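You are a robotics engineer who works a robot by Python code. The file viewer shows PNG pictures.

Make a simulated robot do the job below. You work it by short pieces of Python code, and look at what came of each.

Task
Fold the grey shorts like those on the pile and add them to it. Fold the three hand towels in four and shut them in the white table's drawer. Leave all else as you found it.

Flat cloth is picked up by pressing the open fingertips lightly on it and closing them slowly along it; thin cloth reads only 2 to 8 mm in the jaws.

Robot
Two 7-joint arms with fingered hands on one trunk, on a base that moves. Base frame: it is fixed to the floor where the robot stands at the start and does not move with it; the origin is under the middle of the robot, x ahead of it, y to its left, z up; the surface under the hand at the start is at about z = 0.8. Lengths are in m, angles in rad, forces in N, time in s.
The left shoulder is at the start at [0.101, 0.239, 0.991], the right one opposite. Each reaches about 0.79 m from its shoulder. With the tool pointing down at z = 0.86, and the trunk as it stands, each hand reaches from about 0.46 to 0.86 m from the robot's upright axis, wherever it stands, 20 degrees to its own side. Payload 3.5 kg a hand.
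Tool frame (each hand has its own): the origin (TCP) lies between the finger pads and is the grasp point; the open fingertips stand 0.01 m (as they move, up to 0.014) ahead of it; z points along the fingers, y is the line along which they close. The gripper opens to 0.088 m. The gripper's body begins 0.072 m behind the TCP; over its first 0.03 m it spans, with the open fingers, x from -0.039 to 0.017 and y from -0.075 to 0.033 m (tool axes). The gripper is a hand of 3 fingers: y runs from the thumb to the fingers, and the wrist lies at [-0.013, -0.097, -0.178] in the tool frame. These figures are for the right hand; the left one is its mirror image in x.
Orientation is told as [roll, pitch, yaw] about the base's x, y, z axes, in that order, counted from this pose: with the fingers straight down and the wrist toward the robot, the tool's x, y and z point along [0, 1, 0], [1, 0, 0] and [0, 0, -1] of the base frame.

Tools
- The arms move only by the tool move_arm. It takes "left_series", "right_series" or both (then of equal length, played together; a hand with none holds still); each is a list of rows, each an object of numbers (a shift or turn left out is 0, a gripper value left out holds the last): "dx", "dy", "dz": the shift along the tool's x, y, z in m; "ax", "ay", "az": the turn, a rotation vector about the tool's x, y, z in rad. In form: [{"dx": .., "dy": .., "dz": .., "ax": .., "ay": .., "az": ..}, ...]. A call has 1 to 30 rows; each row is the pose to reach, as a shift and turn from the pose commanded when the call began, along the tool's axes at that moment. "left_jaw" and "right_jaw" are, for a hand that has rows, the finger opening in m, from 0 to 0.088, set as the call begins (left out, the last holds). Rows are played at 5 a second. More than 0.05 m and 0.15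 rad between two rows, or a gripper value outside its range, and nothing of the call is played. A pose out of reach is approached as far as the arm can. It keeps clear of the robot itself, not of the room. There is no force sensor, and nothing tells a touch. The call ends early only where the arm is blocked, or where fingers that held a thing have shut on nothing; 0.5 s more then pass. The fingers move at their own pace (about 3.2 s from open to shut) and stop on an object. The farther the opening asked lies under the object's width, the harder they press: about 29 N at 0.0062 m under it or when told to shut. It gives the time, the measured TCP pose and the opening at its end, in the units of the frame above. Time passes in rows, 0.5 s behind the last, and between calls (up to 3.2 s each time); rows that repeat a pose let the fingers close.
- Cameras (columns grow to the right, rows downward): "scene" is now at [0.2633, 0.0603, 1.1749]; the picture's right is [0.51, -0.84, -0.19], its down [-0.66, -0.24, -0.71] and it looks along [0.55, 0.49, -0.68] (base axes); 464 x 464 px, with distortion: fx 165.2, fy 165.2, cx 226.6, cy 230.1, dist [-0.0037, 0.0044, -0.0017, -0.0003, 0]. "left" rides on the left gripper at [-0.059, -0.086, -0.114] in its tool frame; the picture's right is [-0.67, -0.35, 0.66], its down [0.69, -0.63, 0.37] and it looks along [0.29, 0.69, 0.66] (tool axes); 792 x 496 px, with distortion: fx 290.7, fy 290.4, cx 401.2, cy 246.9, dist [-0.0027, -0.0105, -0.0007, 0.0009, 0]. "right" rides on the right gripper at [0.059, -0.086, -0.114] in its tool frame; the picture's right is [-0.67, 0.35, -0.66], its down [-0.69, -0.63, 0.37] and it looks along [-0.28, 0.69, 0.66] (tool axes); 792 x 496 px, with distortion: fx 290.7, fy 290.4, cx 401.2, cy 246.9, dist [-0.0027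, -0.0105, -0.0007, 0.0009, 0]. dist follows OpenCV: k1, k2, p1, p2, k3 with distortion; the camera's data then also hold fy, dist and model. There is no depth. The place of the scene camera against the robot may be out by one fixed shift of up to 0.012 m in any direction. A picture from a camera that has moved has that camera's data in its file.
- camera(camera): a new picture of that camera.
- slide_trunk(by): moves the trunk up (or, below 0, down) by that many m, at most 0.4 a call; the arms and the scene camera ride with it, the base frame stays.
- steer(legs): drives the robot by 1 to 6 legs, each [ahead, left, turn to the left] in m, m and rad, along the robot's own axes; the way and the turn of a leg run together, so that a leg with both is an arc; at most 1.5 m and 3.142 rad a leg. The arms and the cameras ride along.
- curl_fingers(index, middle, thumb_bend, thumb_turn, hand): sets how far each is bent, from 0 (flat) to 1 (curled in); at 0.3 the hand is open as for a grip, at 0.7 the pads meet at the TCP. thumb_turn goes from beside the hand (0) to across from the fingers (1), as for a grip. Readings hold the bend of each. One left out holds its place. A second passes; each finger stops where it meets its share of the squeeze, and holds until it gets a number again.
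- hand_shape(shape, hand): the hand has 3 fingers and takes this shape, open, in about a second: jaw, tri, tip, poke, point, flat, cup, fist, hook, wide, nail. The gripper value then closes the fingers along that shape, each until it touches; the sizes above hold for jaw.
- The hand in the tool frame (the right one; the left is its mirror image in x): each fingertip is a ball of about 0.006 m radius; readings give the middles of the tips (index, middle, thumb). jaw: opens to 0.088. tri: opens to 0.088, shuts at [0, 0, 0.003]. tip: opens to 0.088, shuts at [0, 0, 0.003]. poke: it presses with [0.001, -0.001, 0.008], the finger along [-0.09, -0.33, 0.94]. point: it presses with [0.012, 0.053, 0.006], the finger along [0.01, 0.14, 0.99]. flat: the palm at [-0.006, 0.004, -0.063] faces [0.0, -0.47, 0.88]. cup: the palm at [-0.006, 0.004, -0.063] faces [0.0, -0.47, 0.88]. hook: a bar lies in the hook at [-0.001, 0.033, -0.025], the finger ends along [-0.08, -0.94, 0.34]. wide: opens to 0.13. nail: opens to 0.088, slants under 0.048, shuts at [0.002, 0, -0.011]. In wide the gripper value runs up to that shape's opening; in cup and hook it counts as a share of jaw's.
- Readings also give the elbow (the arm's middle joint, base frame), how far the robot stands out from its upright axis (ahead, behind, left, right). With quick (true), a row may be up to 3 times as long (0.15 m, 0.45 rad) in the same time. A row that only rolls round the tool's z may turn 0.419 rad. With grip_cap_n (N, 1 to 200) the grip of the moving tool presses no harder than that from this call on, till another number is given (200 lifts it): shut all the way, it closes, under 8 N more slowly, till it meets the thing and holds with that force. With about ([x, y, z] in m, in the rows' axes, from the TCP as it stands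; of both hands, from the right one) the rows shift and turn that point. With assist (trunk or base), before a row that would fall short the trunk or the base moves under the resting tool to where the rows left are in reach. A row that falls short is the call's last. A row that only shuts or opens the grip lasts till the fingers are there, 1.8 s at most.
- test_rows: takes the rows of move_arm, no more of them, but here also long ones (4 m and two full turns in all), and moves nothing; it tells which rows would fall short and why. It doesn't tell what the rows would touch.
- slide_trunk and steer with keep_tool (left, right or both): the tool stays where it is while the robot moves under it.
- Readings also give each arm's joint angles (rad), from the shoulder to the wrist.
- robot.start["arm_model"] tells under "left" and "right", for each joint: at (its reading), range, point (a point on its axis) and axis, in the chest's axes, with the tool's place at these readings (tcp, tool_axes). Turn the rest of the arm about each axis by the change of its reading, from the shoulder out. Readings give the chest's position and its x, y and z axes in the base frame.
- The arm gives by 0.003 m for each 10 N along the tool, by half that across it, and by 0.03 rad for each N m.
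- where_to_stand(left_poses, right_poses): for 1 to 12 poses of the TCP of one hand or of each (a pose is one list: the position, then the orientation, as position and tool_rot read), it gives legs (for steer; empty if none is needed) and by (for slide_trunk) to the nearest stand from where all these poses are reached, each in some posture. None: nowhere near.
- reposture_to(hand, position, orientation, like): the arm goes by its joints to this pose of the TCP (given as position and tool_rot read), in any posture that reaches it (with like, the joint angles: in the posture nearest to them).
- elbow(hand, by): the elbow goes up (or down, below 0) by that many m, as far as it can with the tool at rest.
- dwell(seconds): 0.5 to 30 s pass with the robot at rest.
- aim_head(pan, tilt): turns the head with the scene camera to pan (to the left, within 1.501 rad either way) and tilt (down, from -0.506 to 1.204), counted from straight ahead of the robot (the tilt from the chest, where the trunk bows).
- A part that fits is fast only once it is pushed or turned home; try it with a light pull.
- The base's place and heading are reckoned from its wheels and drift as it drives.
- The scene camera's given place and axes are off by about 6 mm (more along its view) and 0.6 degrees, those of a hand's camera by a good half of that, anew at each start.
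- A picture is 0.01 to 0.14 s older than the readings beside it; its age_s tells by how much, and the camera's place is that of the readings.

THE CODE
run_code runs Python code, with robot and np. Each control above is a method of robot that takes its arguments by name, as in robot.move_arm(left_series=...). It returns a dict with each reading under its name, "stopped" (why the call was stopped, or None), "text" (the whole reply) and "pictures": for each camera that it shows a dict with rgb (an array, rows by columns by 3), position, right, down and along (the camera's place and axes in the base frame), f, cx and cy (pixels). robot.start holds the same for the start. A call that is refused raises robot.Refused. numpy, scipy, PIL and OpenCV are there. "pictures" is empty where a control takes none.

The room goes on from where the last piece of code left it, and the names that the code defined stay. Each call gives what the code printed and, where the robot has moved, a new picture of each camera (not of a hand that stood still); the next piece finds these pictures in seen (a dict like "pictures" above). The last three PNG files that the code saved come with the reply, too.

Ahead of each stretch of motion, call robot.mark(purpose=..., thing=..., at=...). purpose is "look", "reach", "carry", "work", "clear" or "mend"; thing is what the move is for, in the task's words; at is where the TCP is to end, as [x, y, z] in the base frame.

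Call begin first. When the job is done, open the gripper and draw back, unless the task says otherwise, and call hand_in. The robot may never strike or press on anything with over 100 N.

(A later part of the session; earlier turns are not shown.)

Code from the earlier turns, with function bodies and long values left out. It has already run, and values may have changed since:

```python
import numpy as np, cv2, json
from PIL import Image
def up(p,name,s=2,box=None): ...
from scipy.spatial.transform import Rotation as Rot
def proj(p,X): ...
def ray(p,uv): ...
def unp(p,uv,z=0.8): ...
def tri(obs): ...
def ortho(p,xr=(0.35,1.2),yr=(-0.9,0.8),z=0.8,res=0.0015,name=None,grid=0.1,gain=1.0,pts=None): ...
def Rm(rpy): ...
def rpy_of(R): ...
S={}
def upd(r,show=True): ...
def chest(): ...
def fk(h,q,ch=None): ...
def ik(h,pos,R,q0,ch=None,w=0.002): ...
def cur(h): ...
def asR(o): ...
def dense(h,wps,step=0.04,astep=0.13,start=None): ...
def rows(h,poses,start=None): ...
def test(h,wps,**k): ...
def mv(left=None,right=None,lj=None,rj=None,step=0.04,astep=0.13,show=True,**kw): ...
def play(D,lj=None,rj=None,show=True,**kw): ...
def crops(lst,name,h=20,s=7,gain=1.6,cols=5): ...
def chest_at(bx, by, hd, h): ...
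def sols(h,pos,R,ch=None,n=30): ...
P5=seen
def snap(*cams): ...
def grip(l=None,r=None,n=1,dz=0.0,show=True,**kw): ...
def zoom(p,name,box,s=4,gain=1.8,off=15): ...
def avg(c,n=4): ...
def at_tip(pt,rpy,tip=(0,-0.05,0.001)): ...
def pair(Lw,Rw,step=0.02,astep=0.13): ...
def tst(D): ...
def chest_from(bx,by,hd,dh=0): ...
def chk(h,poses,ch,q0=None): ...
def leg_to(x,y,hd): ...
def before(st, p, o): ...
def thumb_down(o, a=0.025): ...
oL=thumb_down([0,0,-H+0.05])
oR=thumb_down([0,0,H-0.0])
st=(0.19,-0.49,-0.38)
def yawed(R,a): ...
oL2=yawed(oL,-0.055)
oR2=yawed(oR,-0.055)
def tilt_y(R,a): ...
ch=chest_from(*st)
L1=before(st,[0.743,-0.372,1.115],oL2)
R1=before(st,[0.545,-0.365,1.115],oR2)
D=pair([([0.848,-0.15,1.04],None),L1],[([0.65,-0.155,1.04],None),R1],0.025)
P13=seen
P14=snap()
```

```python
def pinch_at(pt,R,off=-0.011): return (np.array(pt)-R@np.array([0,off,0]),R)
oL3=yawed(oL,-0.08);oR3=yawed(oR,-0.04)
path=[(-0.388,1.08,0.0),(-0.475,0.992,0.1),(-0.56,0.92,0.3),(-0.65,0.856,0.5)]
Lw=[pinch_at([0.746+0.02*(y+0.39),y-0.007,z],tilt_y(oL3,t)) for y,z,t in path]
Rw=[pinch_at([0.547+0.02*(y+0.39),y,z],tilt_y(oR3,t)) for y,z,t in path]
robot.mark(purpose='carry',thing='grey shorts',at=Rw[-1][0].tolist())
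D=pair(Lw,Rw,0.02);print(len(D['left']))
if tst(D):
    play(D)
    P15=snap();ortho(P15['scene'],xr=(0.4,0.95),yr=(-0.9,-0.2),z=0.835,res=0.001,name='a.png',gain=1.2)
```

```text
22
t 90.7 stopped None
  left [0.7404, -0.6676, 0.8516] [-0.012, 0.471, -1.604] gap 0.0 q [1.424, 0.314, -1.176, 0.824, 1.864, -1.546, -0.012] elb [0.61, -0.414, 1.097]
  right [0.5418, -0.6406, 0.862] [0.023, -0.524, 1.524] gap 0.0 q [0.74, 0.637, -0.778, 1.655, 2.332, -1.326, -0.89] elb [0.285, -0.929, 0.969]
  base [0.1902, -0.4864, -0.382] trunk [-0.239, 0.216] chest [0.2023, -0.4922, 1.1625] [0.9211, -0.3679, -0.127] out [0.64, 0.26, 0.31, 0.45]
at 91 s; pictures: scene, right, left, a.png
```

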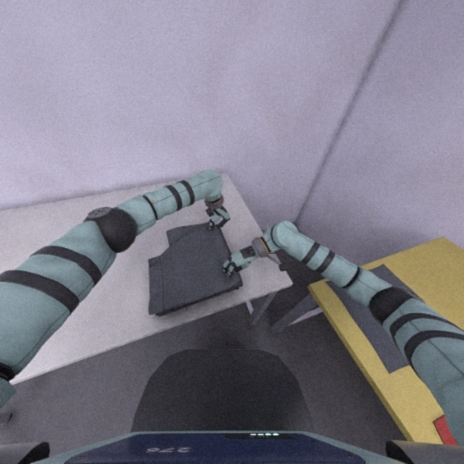

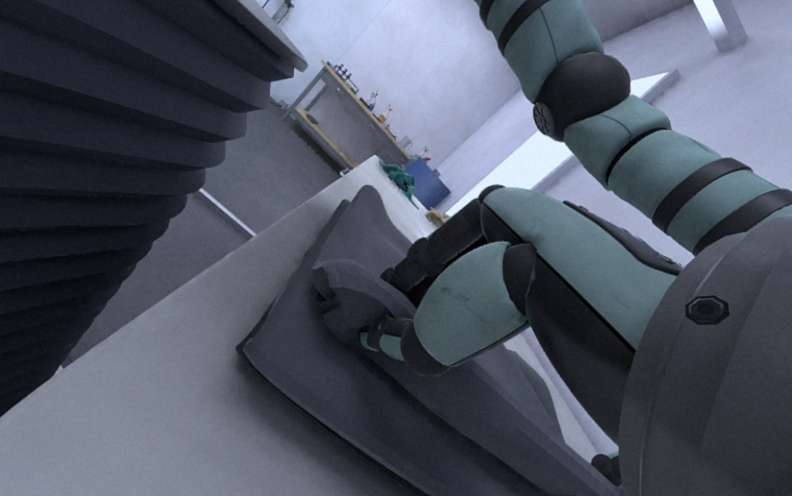

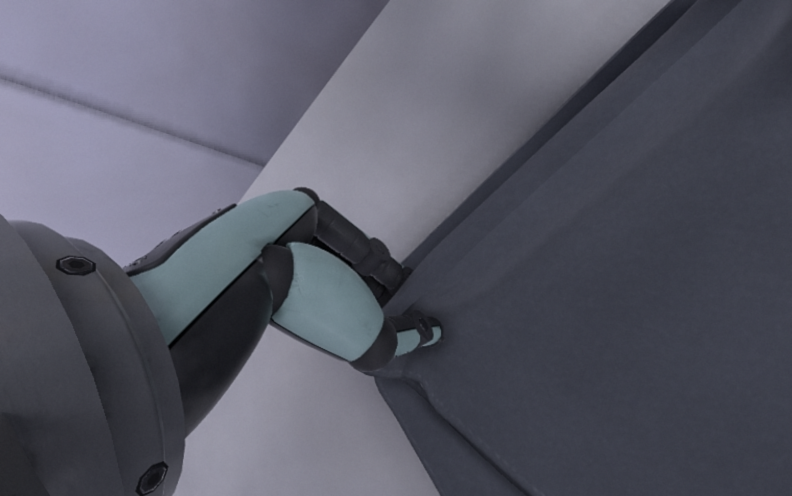

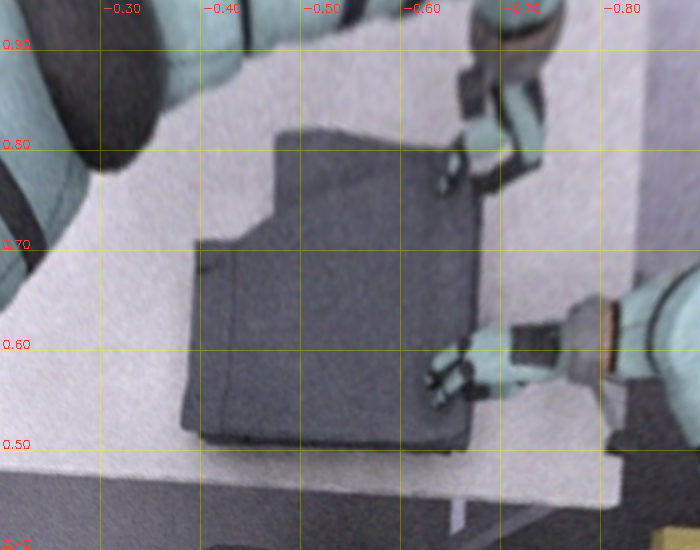

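```python
pl,Rl=cur('left');pr,Rr=cur('right');d=np.array([-0.004,-0.012,-0.002])
play(pair([(pl+d,None)],[(pr+d,None)],0.007),show=False)
robot.mark(purpose='clear',thing='grey shorts',at=(pr+[0,-0.06,0.09]).tolist())
grip(0.04,0.04,n=7,show=False)
pl,Rl=cur('left');pr,Rr=cur('right')
D=pair([(pl+[0,-0.012,0.035],None,0.018),(pl+[-0.02,0.0,0.11],tilt_y(oL3,0.15),0.03)],[(pr+[0,-0.02,0.035],None),(pr+[-0.02,-0.05,0.11],tilt_y(oR3,0.2))])
if tst(D):
    play(D,0.06,0.06)
    P16={c:avg(c) for c in('scene','left','right')};ortho(P16['scene'],xr=(0.4,0.95),yr=(-0.9,-0.2),z=0.835,res=0.0008,name='a.png',gain=1.5)
```

```text
t 96.5 stopped None
  left [0.717, -0.678, 0.9595] [-0.003, 0.133, -1.597] gap 0.0573 q [1.405, 0.611, -1.031, 1.349, 1.892, -1.403, 0.138] elb [0.639, -0.332, 1.125]
  right [0.5185, -0.7018, 0.969] [0.005, -0.222, 1.529] gap 0.058 q [0.991, 0.951, -0.775, 1.958, 2.363, -1.415, -0.492] elb [0.288, -0.992, 1.073]
  base [0.1902, -0.4864, -0.382] trunk [-0.239, 0.216] chest [0.2024, -0.4928, 1.1631] [0.9212, -0.3679, -0.1268] out [0.6, 0.26, 0.38, 0.5]
at 96 s; pictures: scene, right, left, a.png
```

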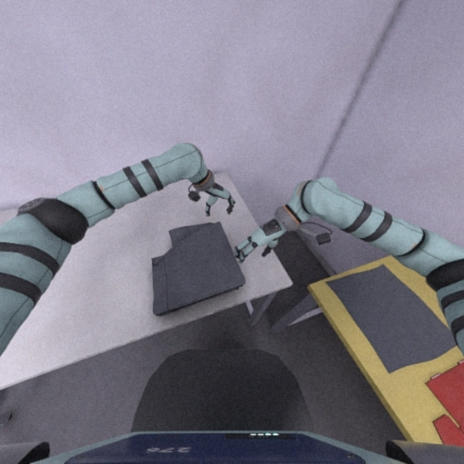

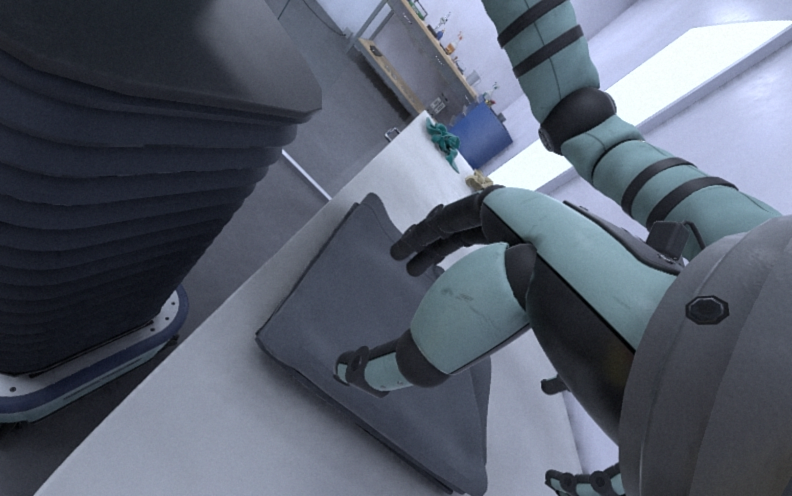

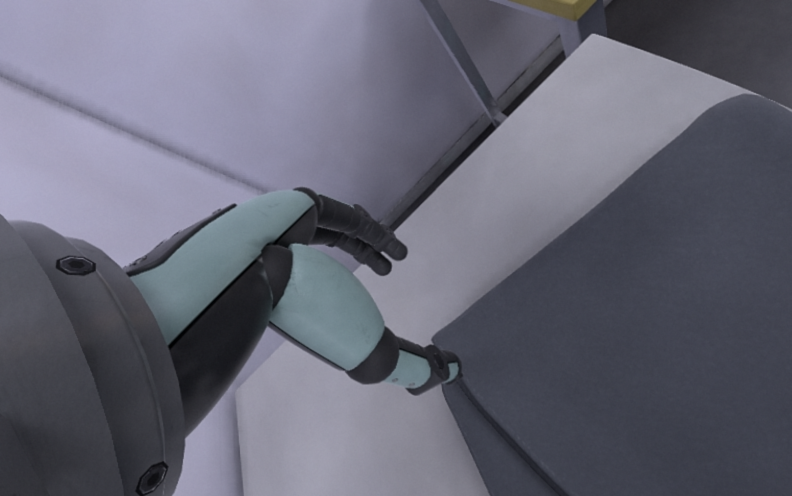

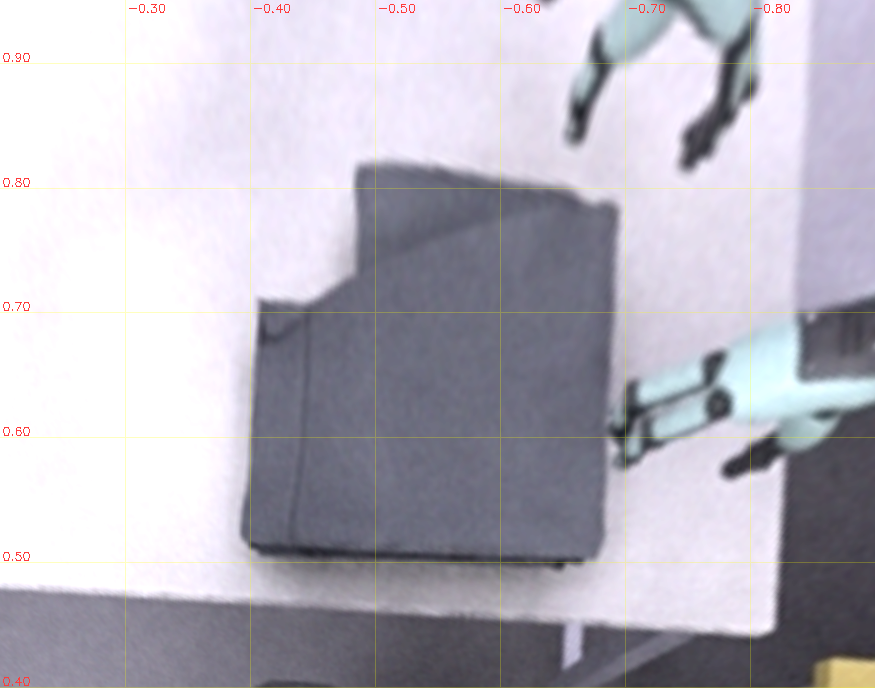

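```python
p=avg('scene',10)
zoom(p,'a.png',(140,210,260,330),7,2.0,20)
ortho(p,xr=(-0.2,0.55),yr=(-1.5,-0.75),z=0.8,res=0.001,name='b.png',gain=1.3)
zoom(P14['left'],'c.png',(400,0,620,110),5,1.6)
```

```text
at 96 s; pictures: a.png, b.png, c.png
```

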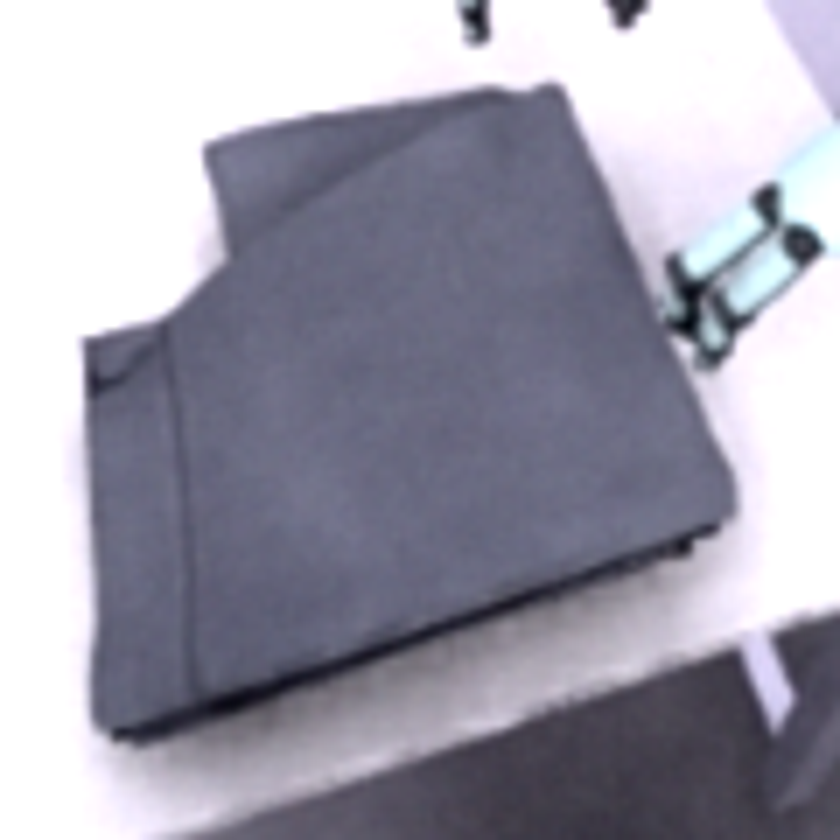

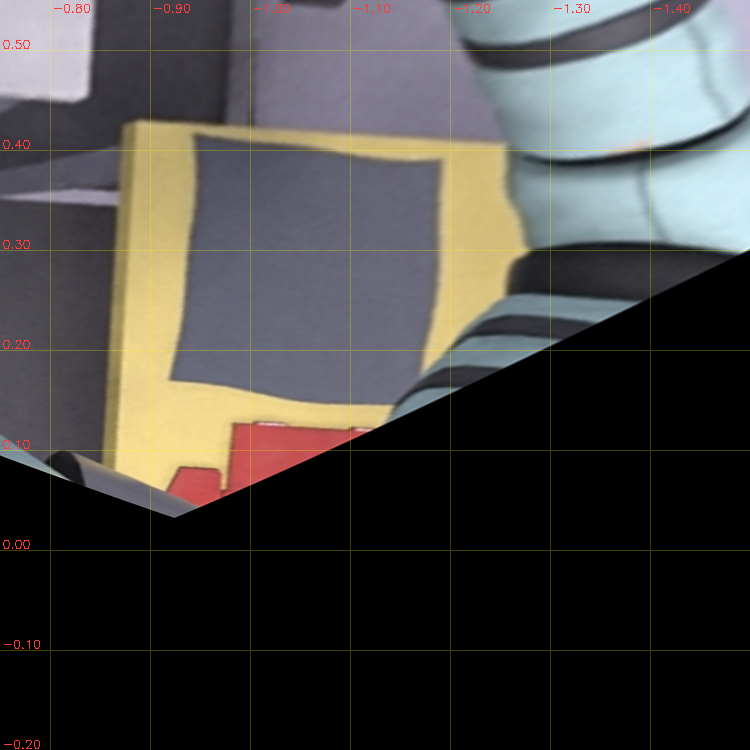

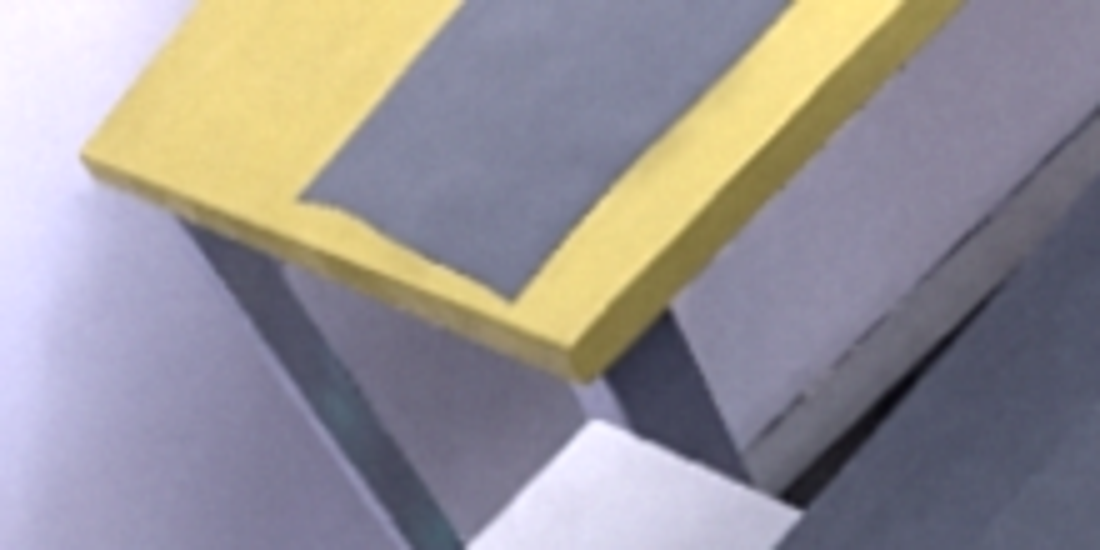

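```python
robot.mark(purpose='clear',thing='grey shorts',at=[0.68,-0.385,0.895])
D=pair([([0.68,-0.385,0.895],[0,0,-0.3])],[([0.53,-0.85,1.0],[0,0,-0.2])],0.04)
if tst(D):
    play(D,0.088,0.06)
    p=avg('left',6);zoom(p,'a.png',(380,150,680,400),3.5,2.0,15)
```

```text
t 100.3 stopped None
  left [0.68, -0.3857, 0.8934] [-0.004, 0.003, -0.304] gap 0.0876 q [0.805, 1.47, -1.004, 2.377, 1.023, -1.377, 1.81] elb [0.545, -0.069, 1.147]
  right [0.5309, -0.8496, 1.0] [0.007, -0.005, -0.199] gap 0.058 q [1.103, 1.374, -0.867, 2.323, 1.471, -1.503, 1.536] elb [0.2129, -1.031, 1.169]
  base [0.1902, -0.4864, -0.382] trunk [-0.239, 0.216] chest [0.2011, -0.4915, 1.1632] [0.9214, -0.3679, -0.1253] out [0.51, 0.26, 0.59, 0.56]
at 100 s; pictures: scene, right, left, a.png
```

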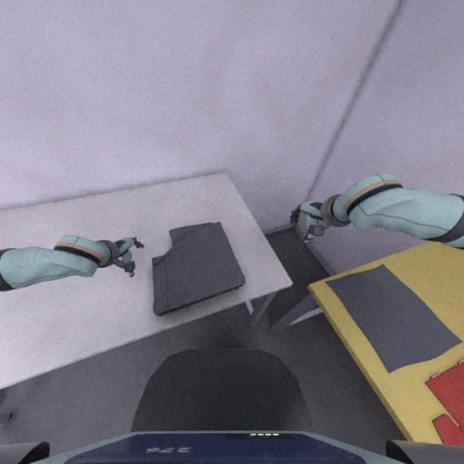

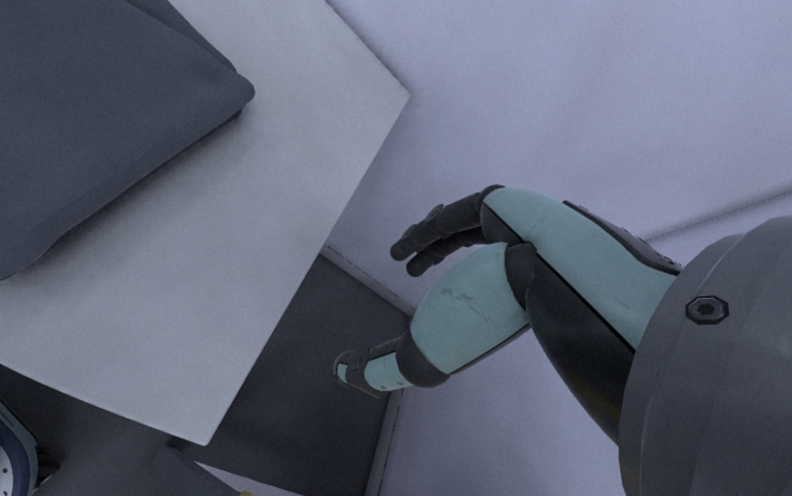

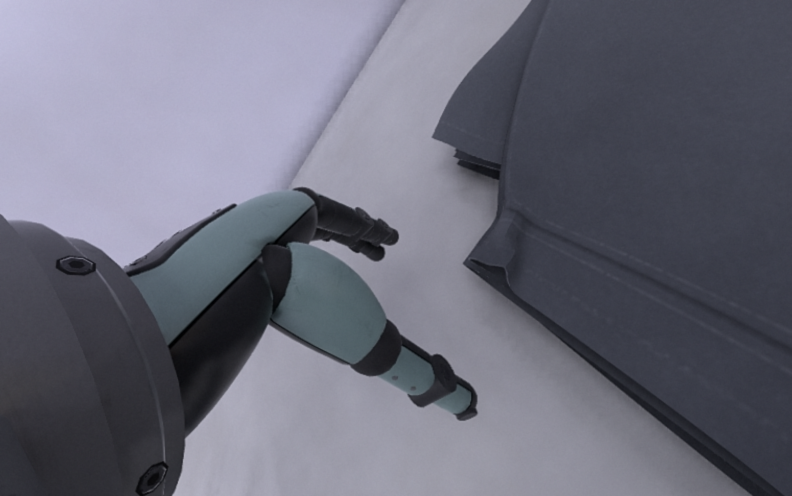

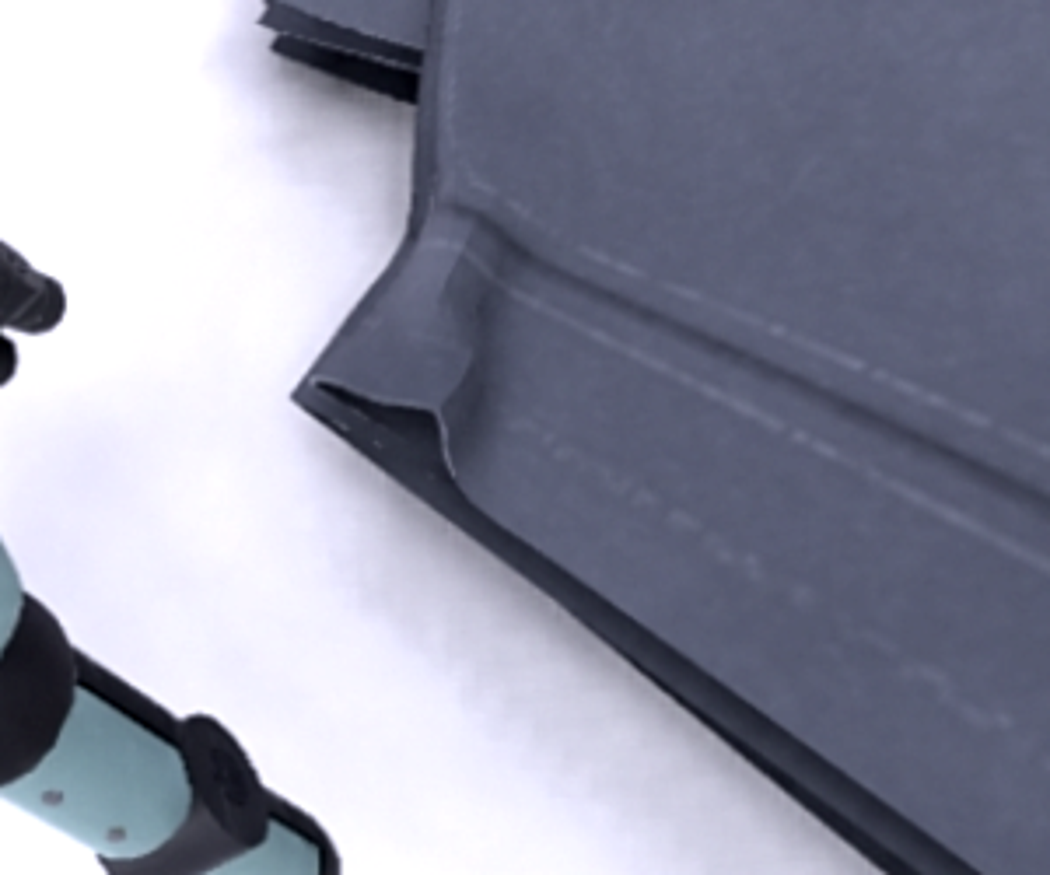

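```python
def legs_via(sts):
    b0=list(S['robot x, y, heading']);out=[]
    for s in sts:
        out.append(leg_to(*s));S['robot x, y, heading']=list(s)
    S['robot x, y, heading']=b0;return out
robot.mark(purpose='reach',thing='pink hand towel',at=[-0.2,-0.95,1.0])
mv(left=[([0.72,-0.40,1.0],[0,0,-0.45])],lj=0.06,show=False)
upd(robot.steer(legs=legs_via([(-0.12,-0.38,-0.9),(-0.45,-0.46,-1.632)])))
P17={c:avg(c) for c in('scene','left','right')}
def orthoY(p,name,z=0.8,xr=(-0.9,-0.1),yr=(-1.4,-0.75),res=0.0008,gain=1.2,grid=0.05):
    im=ortho(p,xr=xr,yr=yr,z=z,res=res,gain=gain,grid=grid);Image.fromarray(np.rot90(im)).save(name)
orthoY(P17['scene'],'a.png');orthoY(P17['left'],'b.png');orthoY(P17['right'],'c.png')
```

```text
t 106.0 stopped None
  left [-0.1937, -0.9423, 1.0003] [-0.002, 0.0, -1.695] gap 0.06 q [1.052, 1.566, -0.881, 2.269, 1.468, -1.328, 1.428] elb [0.061, -0.674, 1.199]
  right [-0.6798, -0.9059, 1.0002] [0.007, -0.002, -1.445] gap 0.058 q [1.107, 1.374, -0.869, 2.321, 1.477, -1.508, 1.536] elb [-0.953, -0.663, 1.17]
  base [-0.4485, -0.4697, -1.624] trunk [-0.24, 0.215] chest [-0.4461, -0.4794, 1.1632] [-0.0545, -0.9906, -0.1252] out [0.52, 0.25, 0.58, 0.56]
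at 106 s; pictures: scene, right, left, a.png, b.png, c.png
```

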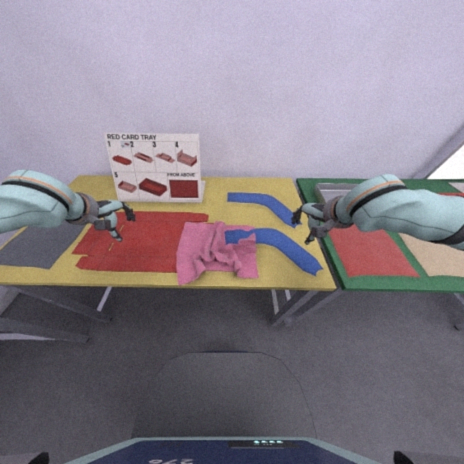

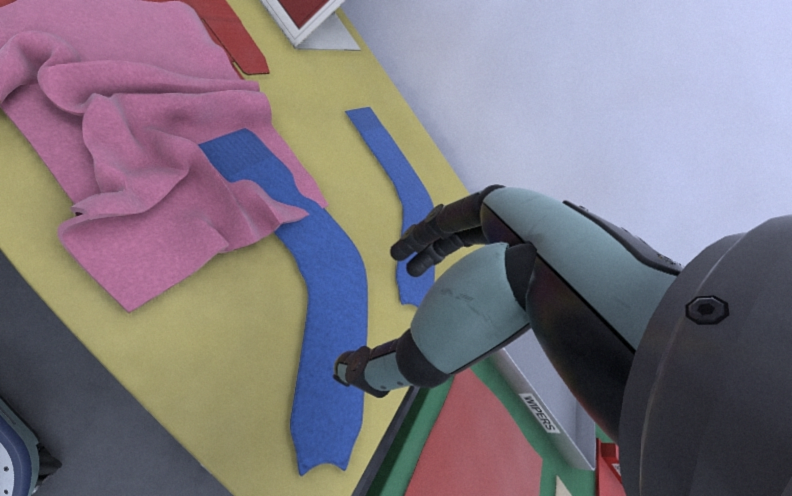

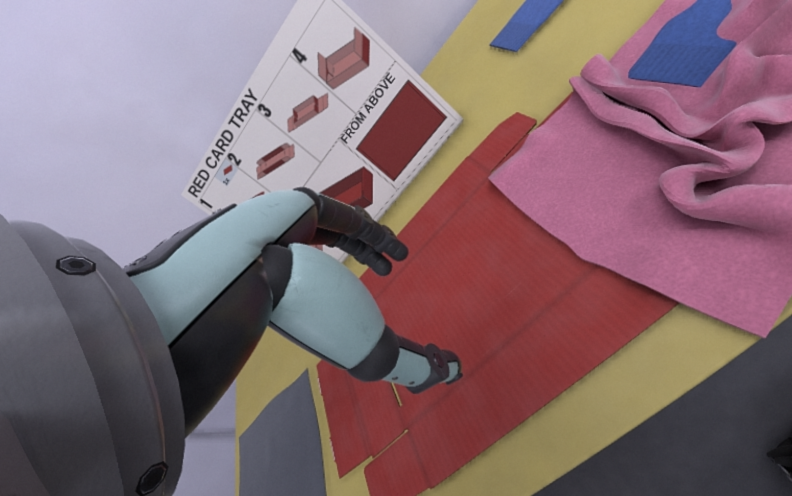

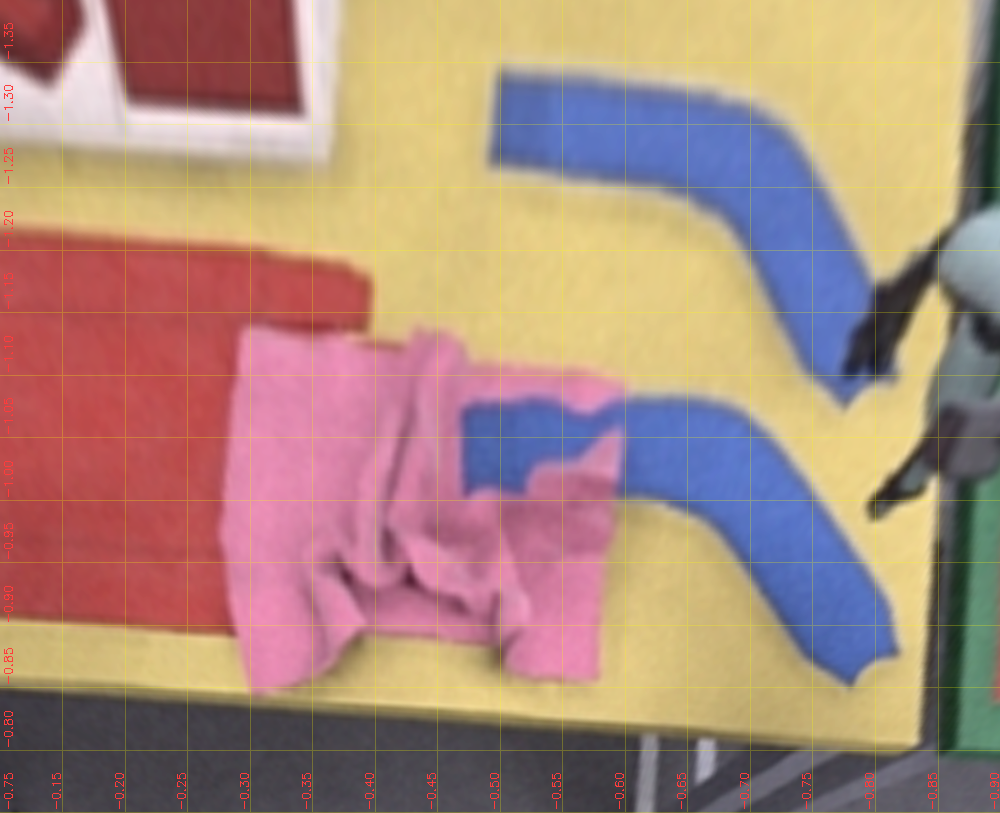

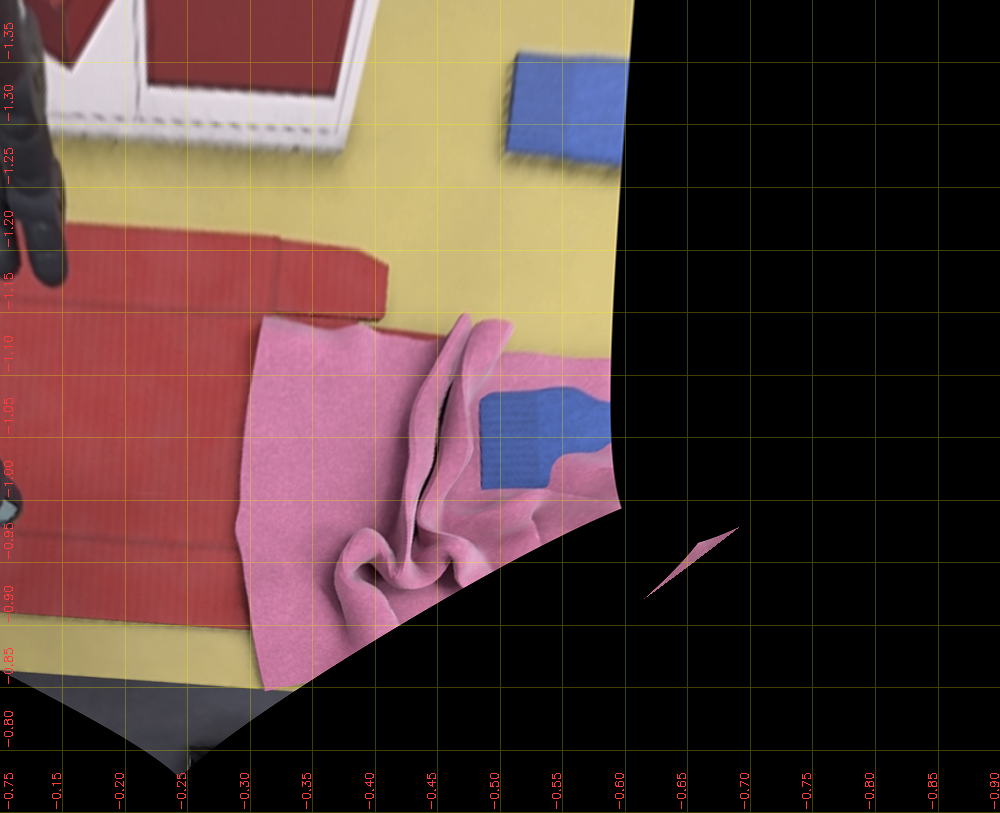

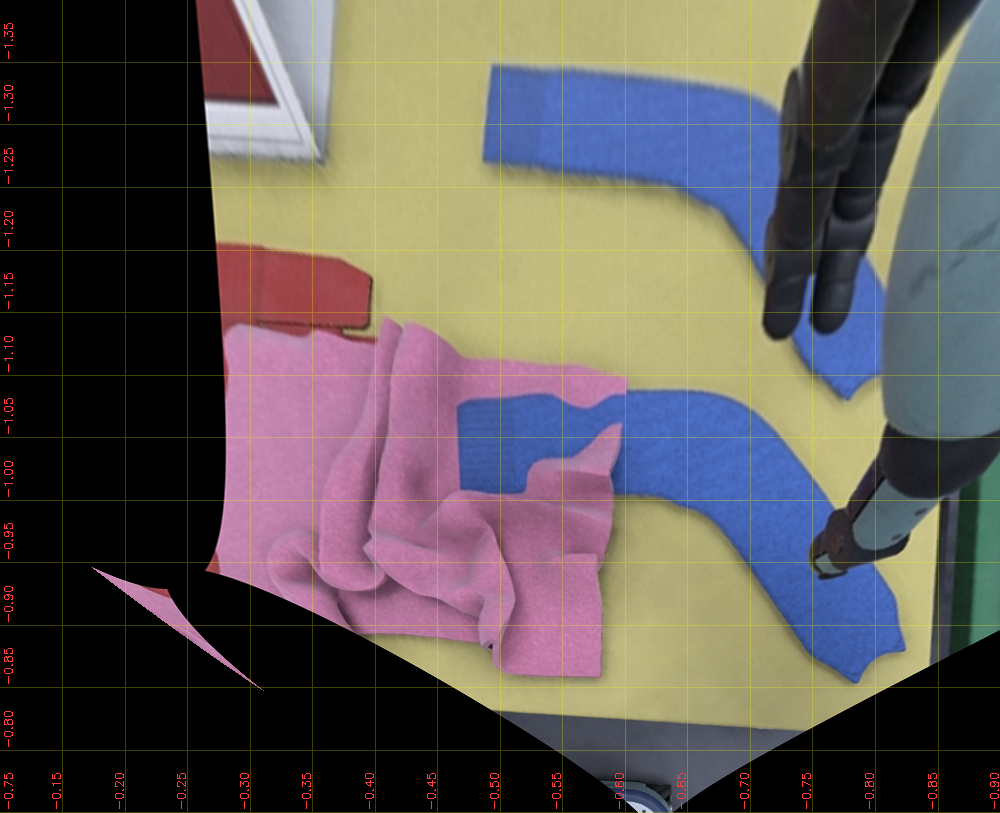

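```python
l,rr,sc=P17['left'],P17['right'],P17['scene']
L=[(l,(630,77)),(rr,(199,145)),(l,(490,45)),(rr,(371,108)),(l,(517,52)),(rr,(346,111)),(l,(536,121)),(rr,(268,73)),(l,(766,336)),(sc,(180,286)),(rr,(129,312)),(sc,(258,278))]
crops(L,'a.png',cols=4,gain=1.2)
for i in range(0,12,2):print(i,tri(L[i:i+2]))
zoom(rr,'b.png',(0,0,400,330),3,1.4)
```

```text
0 (array([-0.4653, -1.035 ,  0.8118]), [0.0281, 0.0281])
2 (array([-0.5017, -1.3329,  0.8112]), [0.0014, 0.0014])
4 (array([-0.4923, -1.2585,  0.8121]), [0.0009, 0.0009])
6 (array([-0.4067, -1.1527,  0.8071]), [0.01, 0.01])
8 (array([-0.3103, -0.8439,  0.7992]), [0.0045, 0.0045])
10 (array([-0.579 , -0.8592,  0.7889]), [0.0013, 0.0013])
at 106 s; pictures: a.png, b.png
```

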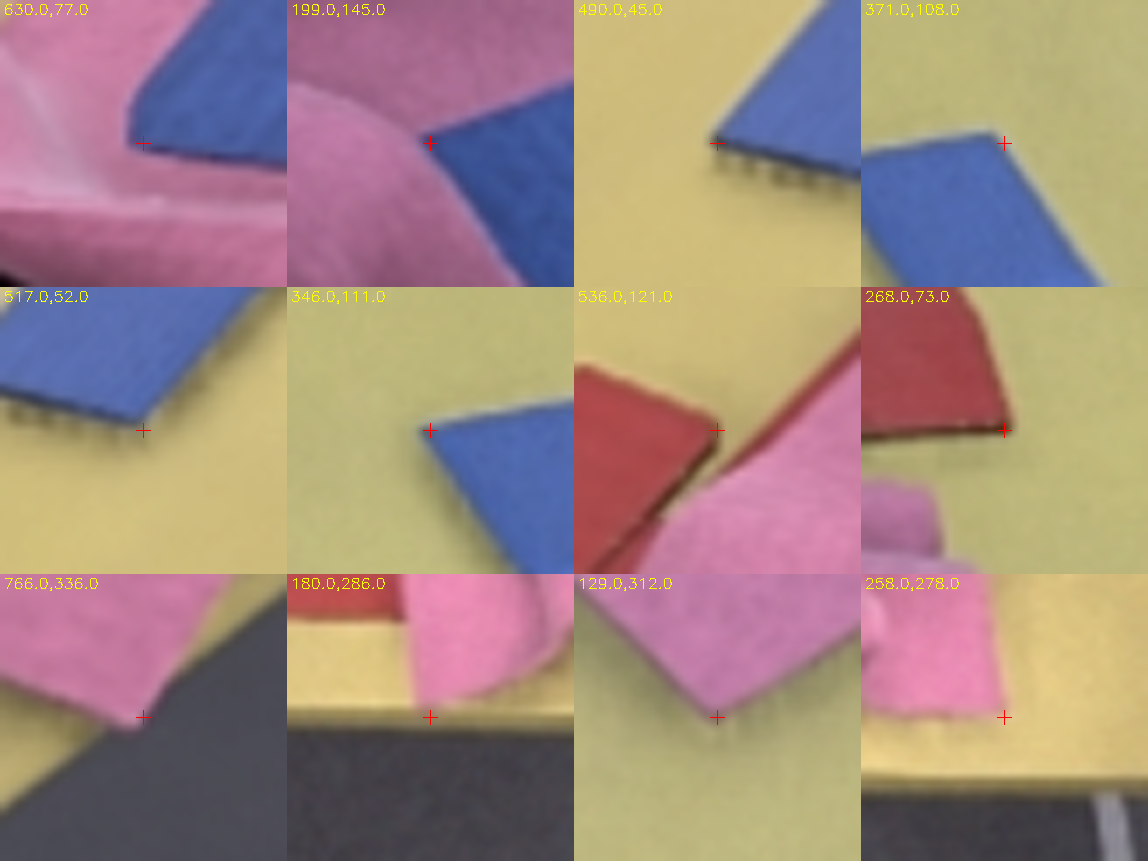

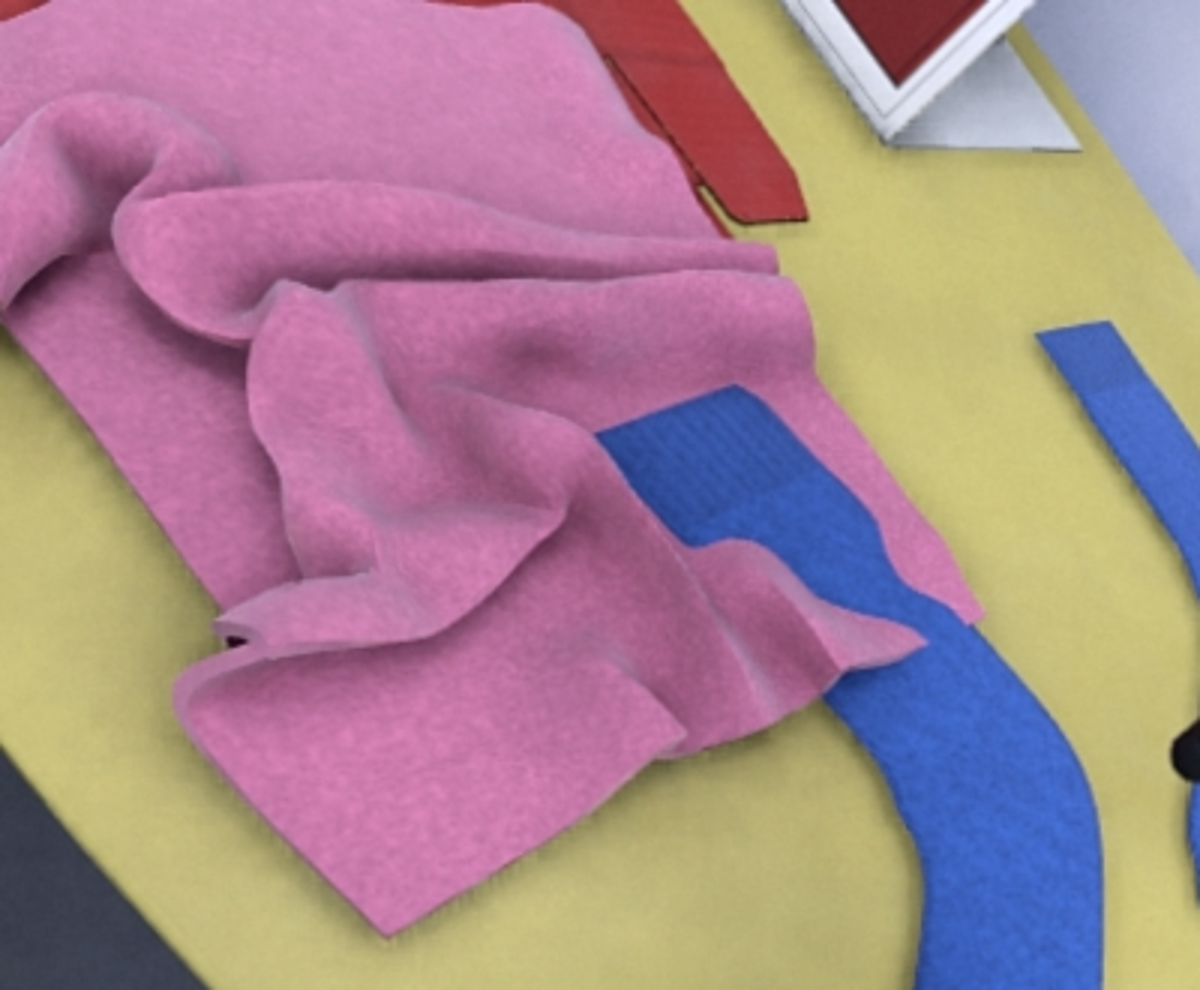

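```python
def corner_pose(c,yaw,z,inset=0.041,a=0.03):
    return (np.array([c[0]+inset*np.cos(yaw),c[1]+inset*np.sin(yaw),z]),thumb_down([0,0,yaw],a))
gl=corner_pose((-0.308,-0.845),-2.2,0.87);gr=corner_pose((-0.578,-0.857),-0.9,0.87)
robot.mark(purpose='reach',thing='pink hand towel',at=[float(gl[0][0]),float(gl[0][1]),0.81])
D=pair([gl],[gr],0.035)
if tst(D):
    play(D,0.036,0.036)
    P18={c:avg(c,3) for c in('left','right')}
    orthoY(P18['left'],'b.png',z=0.803,xr=(-0.5,-0.2),yr=(-1.05,-0.8),res=0.0005);orthoY(P18['right'],'c.png',z=0.803,xr=(-0.7,-0.4),yr=(-1.05,-0.8),res=0.0005)
```

```text
t 108.2 stopped None
  left [-0.3317, -0.8784, 0.8694] [0.003, -0.026, -2.194] gap 0.035 q [0.857, 1.121, -1.066, 2.328, 0.958, -1.258, 1.274] elb [0.014, -0.726, 1.073]
  right [-0.5531, -0.8898, 0.8696] [0.003, -0.028, -0.897] gap 0.0366 q [0.929, 0.949, -1.058, 2.176, 1.059, -1.236, 1.063] elb [-0.894, -0.709, 1.052]
  base [-0.4484, -0.4697, -1.624] trunk [-0.24, 0.215] chest [-0.4456, -0.48, 1.1632] [-0.0544, -0.9906, -0.1257] out [0.48, 0.25, 0.54, 0.5]
at 108 s; pictures: scene, right, left, b.png, c.png
```

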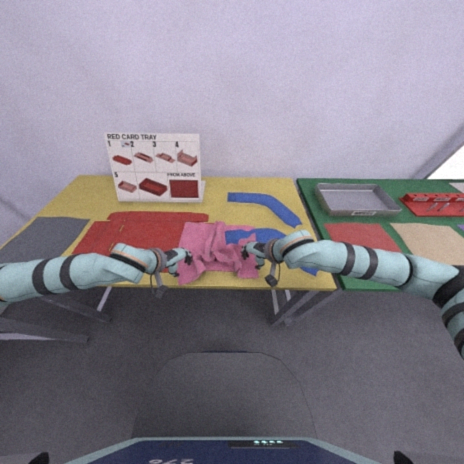

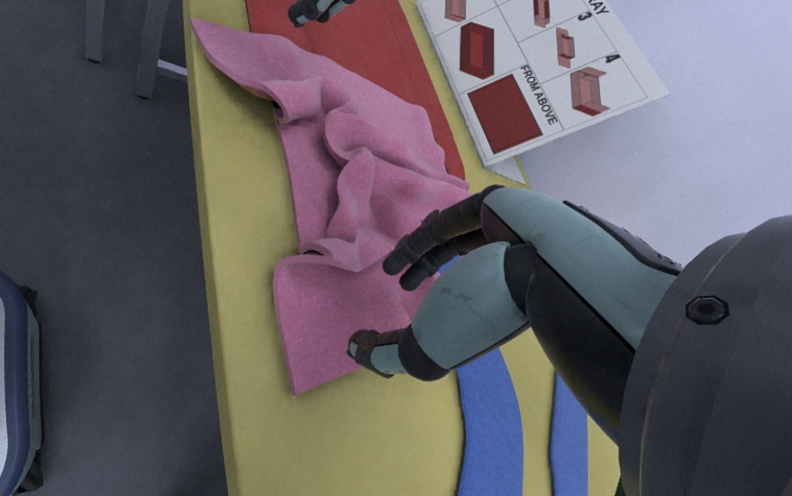

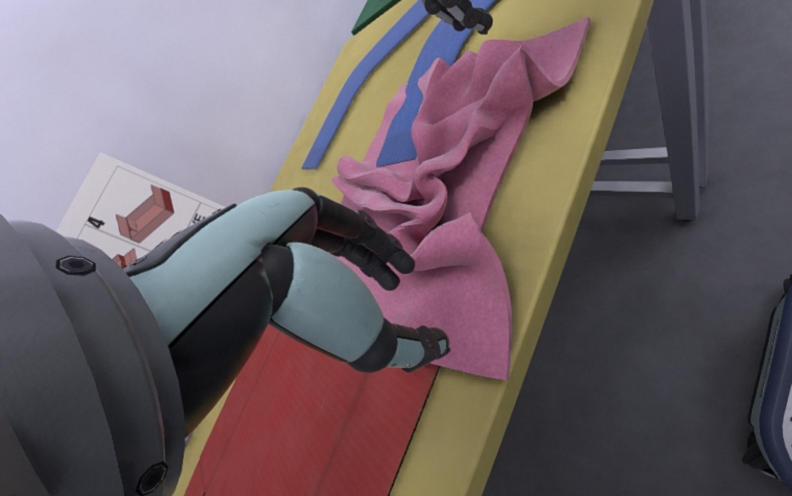

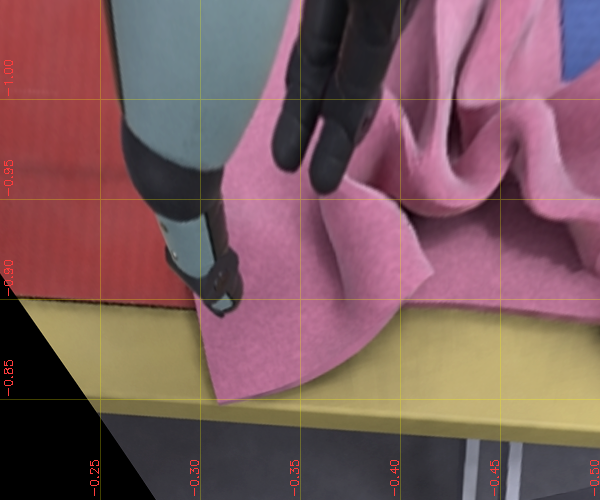

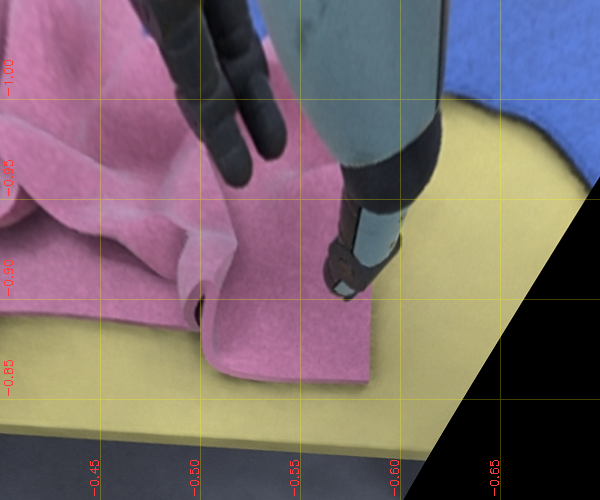

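```python
cl,e1=tri([(P18['left'],(507,380)),(P18['right'],(192,19)),(P17['left'],(765,337))]);cr,e2=tri([(P18['right'],(293,394)),(P18['left'],(590,18)),(P17['right'],(129,312))])
print(cl,e1,cr,e2)
cl=unp(P18['left'],[(507,380)],0.803)[0];cr=unp(P18['right'],[(293,394)],0.803)[0];print(cl,cr)
gl=corner_pose(cl,-2.2,0.809,0.042);gr=corner_pose(cr,-0.85,0.809,0.042)
D=pair([(gl[0]+[0,0,0.016],gl[1],0.025),(gl[0],gl[1],0.006)],[(gr[0]+[0,0,0.016],gr[1]),gr])
play(D)
```

```text
[-0.3098 -0.8456  0.807 ] [0.0005, 0.0018, 0.0018] [-0.5822 -0.8571  0.8089] [0.0014, 0.0011, 0.0006]
[-0.3089 -0.8475  0.803 ] [-0.5835 -0.8583  0.803 ]
t 109.7 stopped None
  left [-0.3339, -0.8814, 0.8137] [-0.002, -0.038, -2.203] gap 0.0354 q [0.744, 1.038, -1.103, 2.199, 0.777, -1.129, 1.192] elb [0.006, -0.713, 1.037]
  right [-0.5556, -0.8891, 0.8124] [0.0, -0.031, -0.857] gap 0.0368 q [0.826, 0.899, -1.101, 2.058, 0.92, -1.08, 0.918] elb [-0.889, -0.694, 1.0229]
  base [-0.4484, -0.4697, -1.624] trunk [-0.24, 0.215] chest [-0.4457, -0.4776, 1.1636] [-0.0544, -0.9909, -0.1232] out [0.48, 0.25, 0.53, 0.5]
  OFF left [-0.0003  0.0001  0.0047] 0.009
at 110 s; pictures: scene, right, left
```

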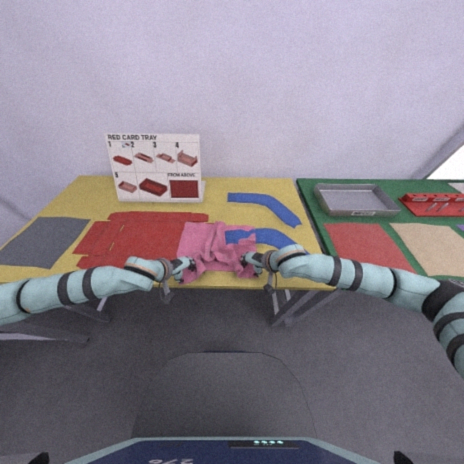

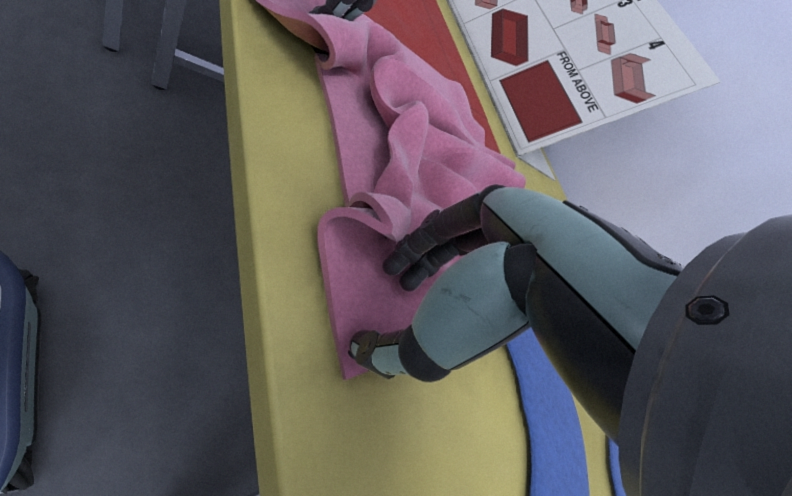

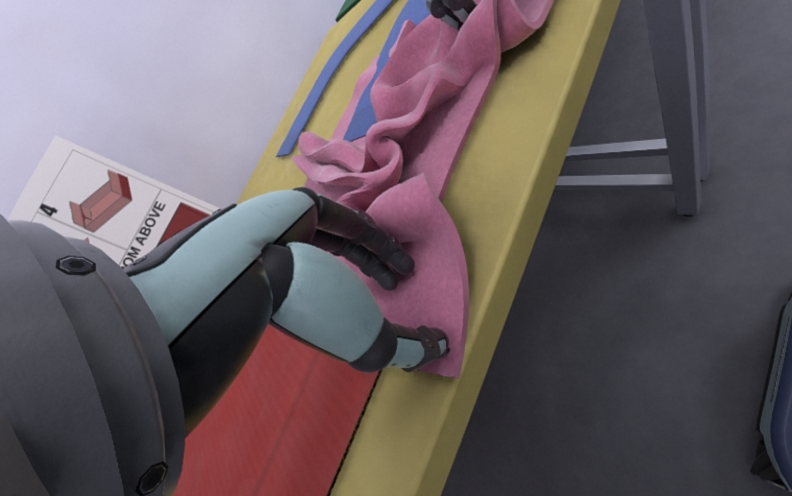

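```python
def sep(h):
    t=np.array(S[h+'_fingertips']);return round(float((t[0,1]+t[1,1])/2-t[2,1]),4),round(float((t[0,1]+t[1,1])/4+t[2,1]/2),4)
grip(0,0,n=8,dz=0.001)
print(sep('left'),sep('right'))
if min(sep('left')[0],sep('right')[0])>0.006:
    robot.mark(purpose='carry',thing='pink hand towel',at=[-0.3,-0.88,0.9])
    pl,_=cur('left');pr,_=cur('right')
    play(pair([(pl+[0,0,0.02],None,0.01),(pl+[0.025,-0.005,0.09],None,0.02)],[(pr+[0,0,0.02],None),(pr+[-0.025,-0.005,0.09],None)]))
    print(sep('left'),sep('right'))
    orthoY(avg('scene',3),'a.png')
```

```text
t 113.6 stopped None
  left [-0.3348, -0.8809, 0.8131] [-0.007, -0.037, -2.204] gap 0.0005 q [0.745, 1.038, -1.105, 2.197, 0.78, -1.124, 1.19] elb [0.006, -0.713, 1.037]
  right [-0.5557, -0.8895, 0.811] [0.0, -0.035, -0.857] gap 0.0 q [0.822, 0.899, -1.101, 2.054, 0.913, -1.073, 0.916] elb [-0.889, -0.693, 1.021]
  base [-0.4484, -0.4697, -1.624] trunk [-0.24, 0.215] chest [-0.4459, -0.4776, 1.1634] [-0.0544, -0.9909, -0.1234] out [0.46, 0.25, 0.53, 0.5]
(0.0121, 0.0025) (-0.0018, -0.0014)
at 114 s; pictures: scene, right, left
```

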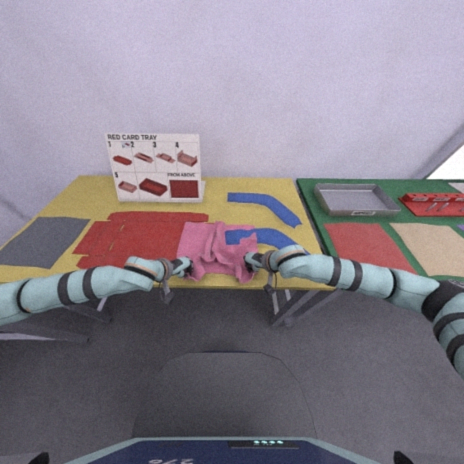

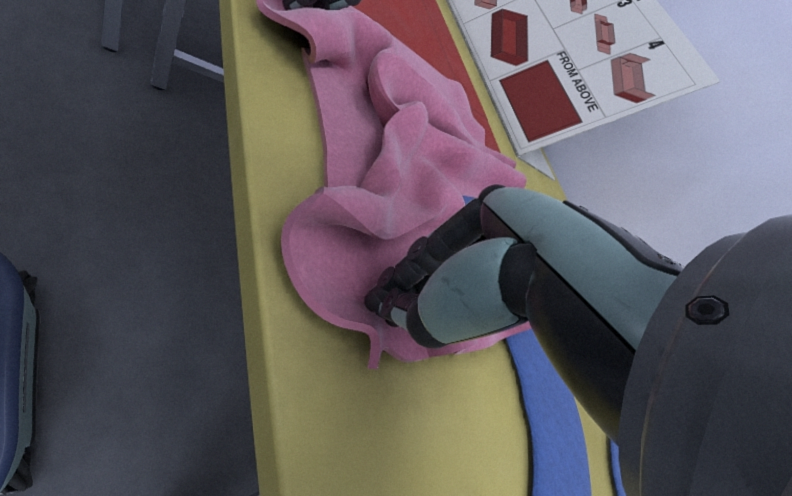

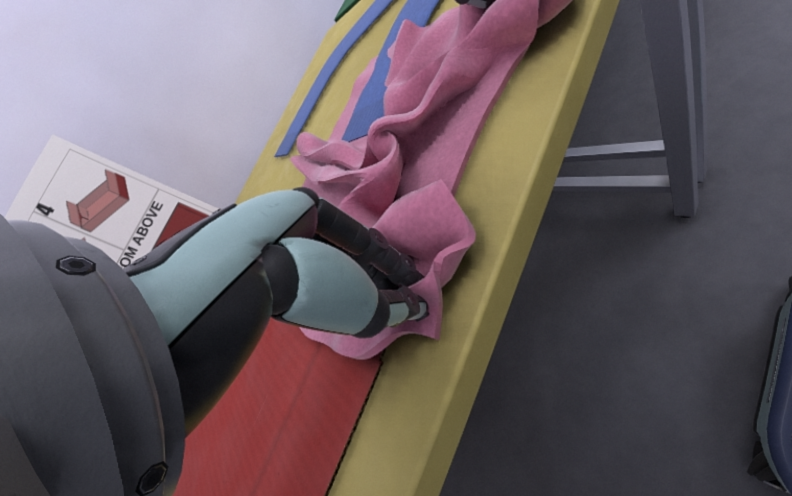

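```python
p=avg('right',6);zoom(p,'a.png',(260,170,560,400),4,1.7);print(S['right_fingertips'],S['right_bend'])
zoom(avg('left',4),'b.png',(280,170,520,400),4,1.7)
```

```text
[[0.0052, -0.0024, 0.0019], [-0.0086, -0.0023, 0.0007], [-0.0015, -0.0005, -0.0003]] [0.72, 0.73, 0.71, 1.0]
at 114 s; pictures: a.png, b.png
```

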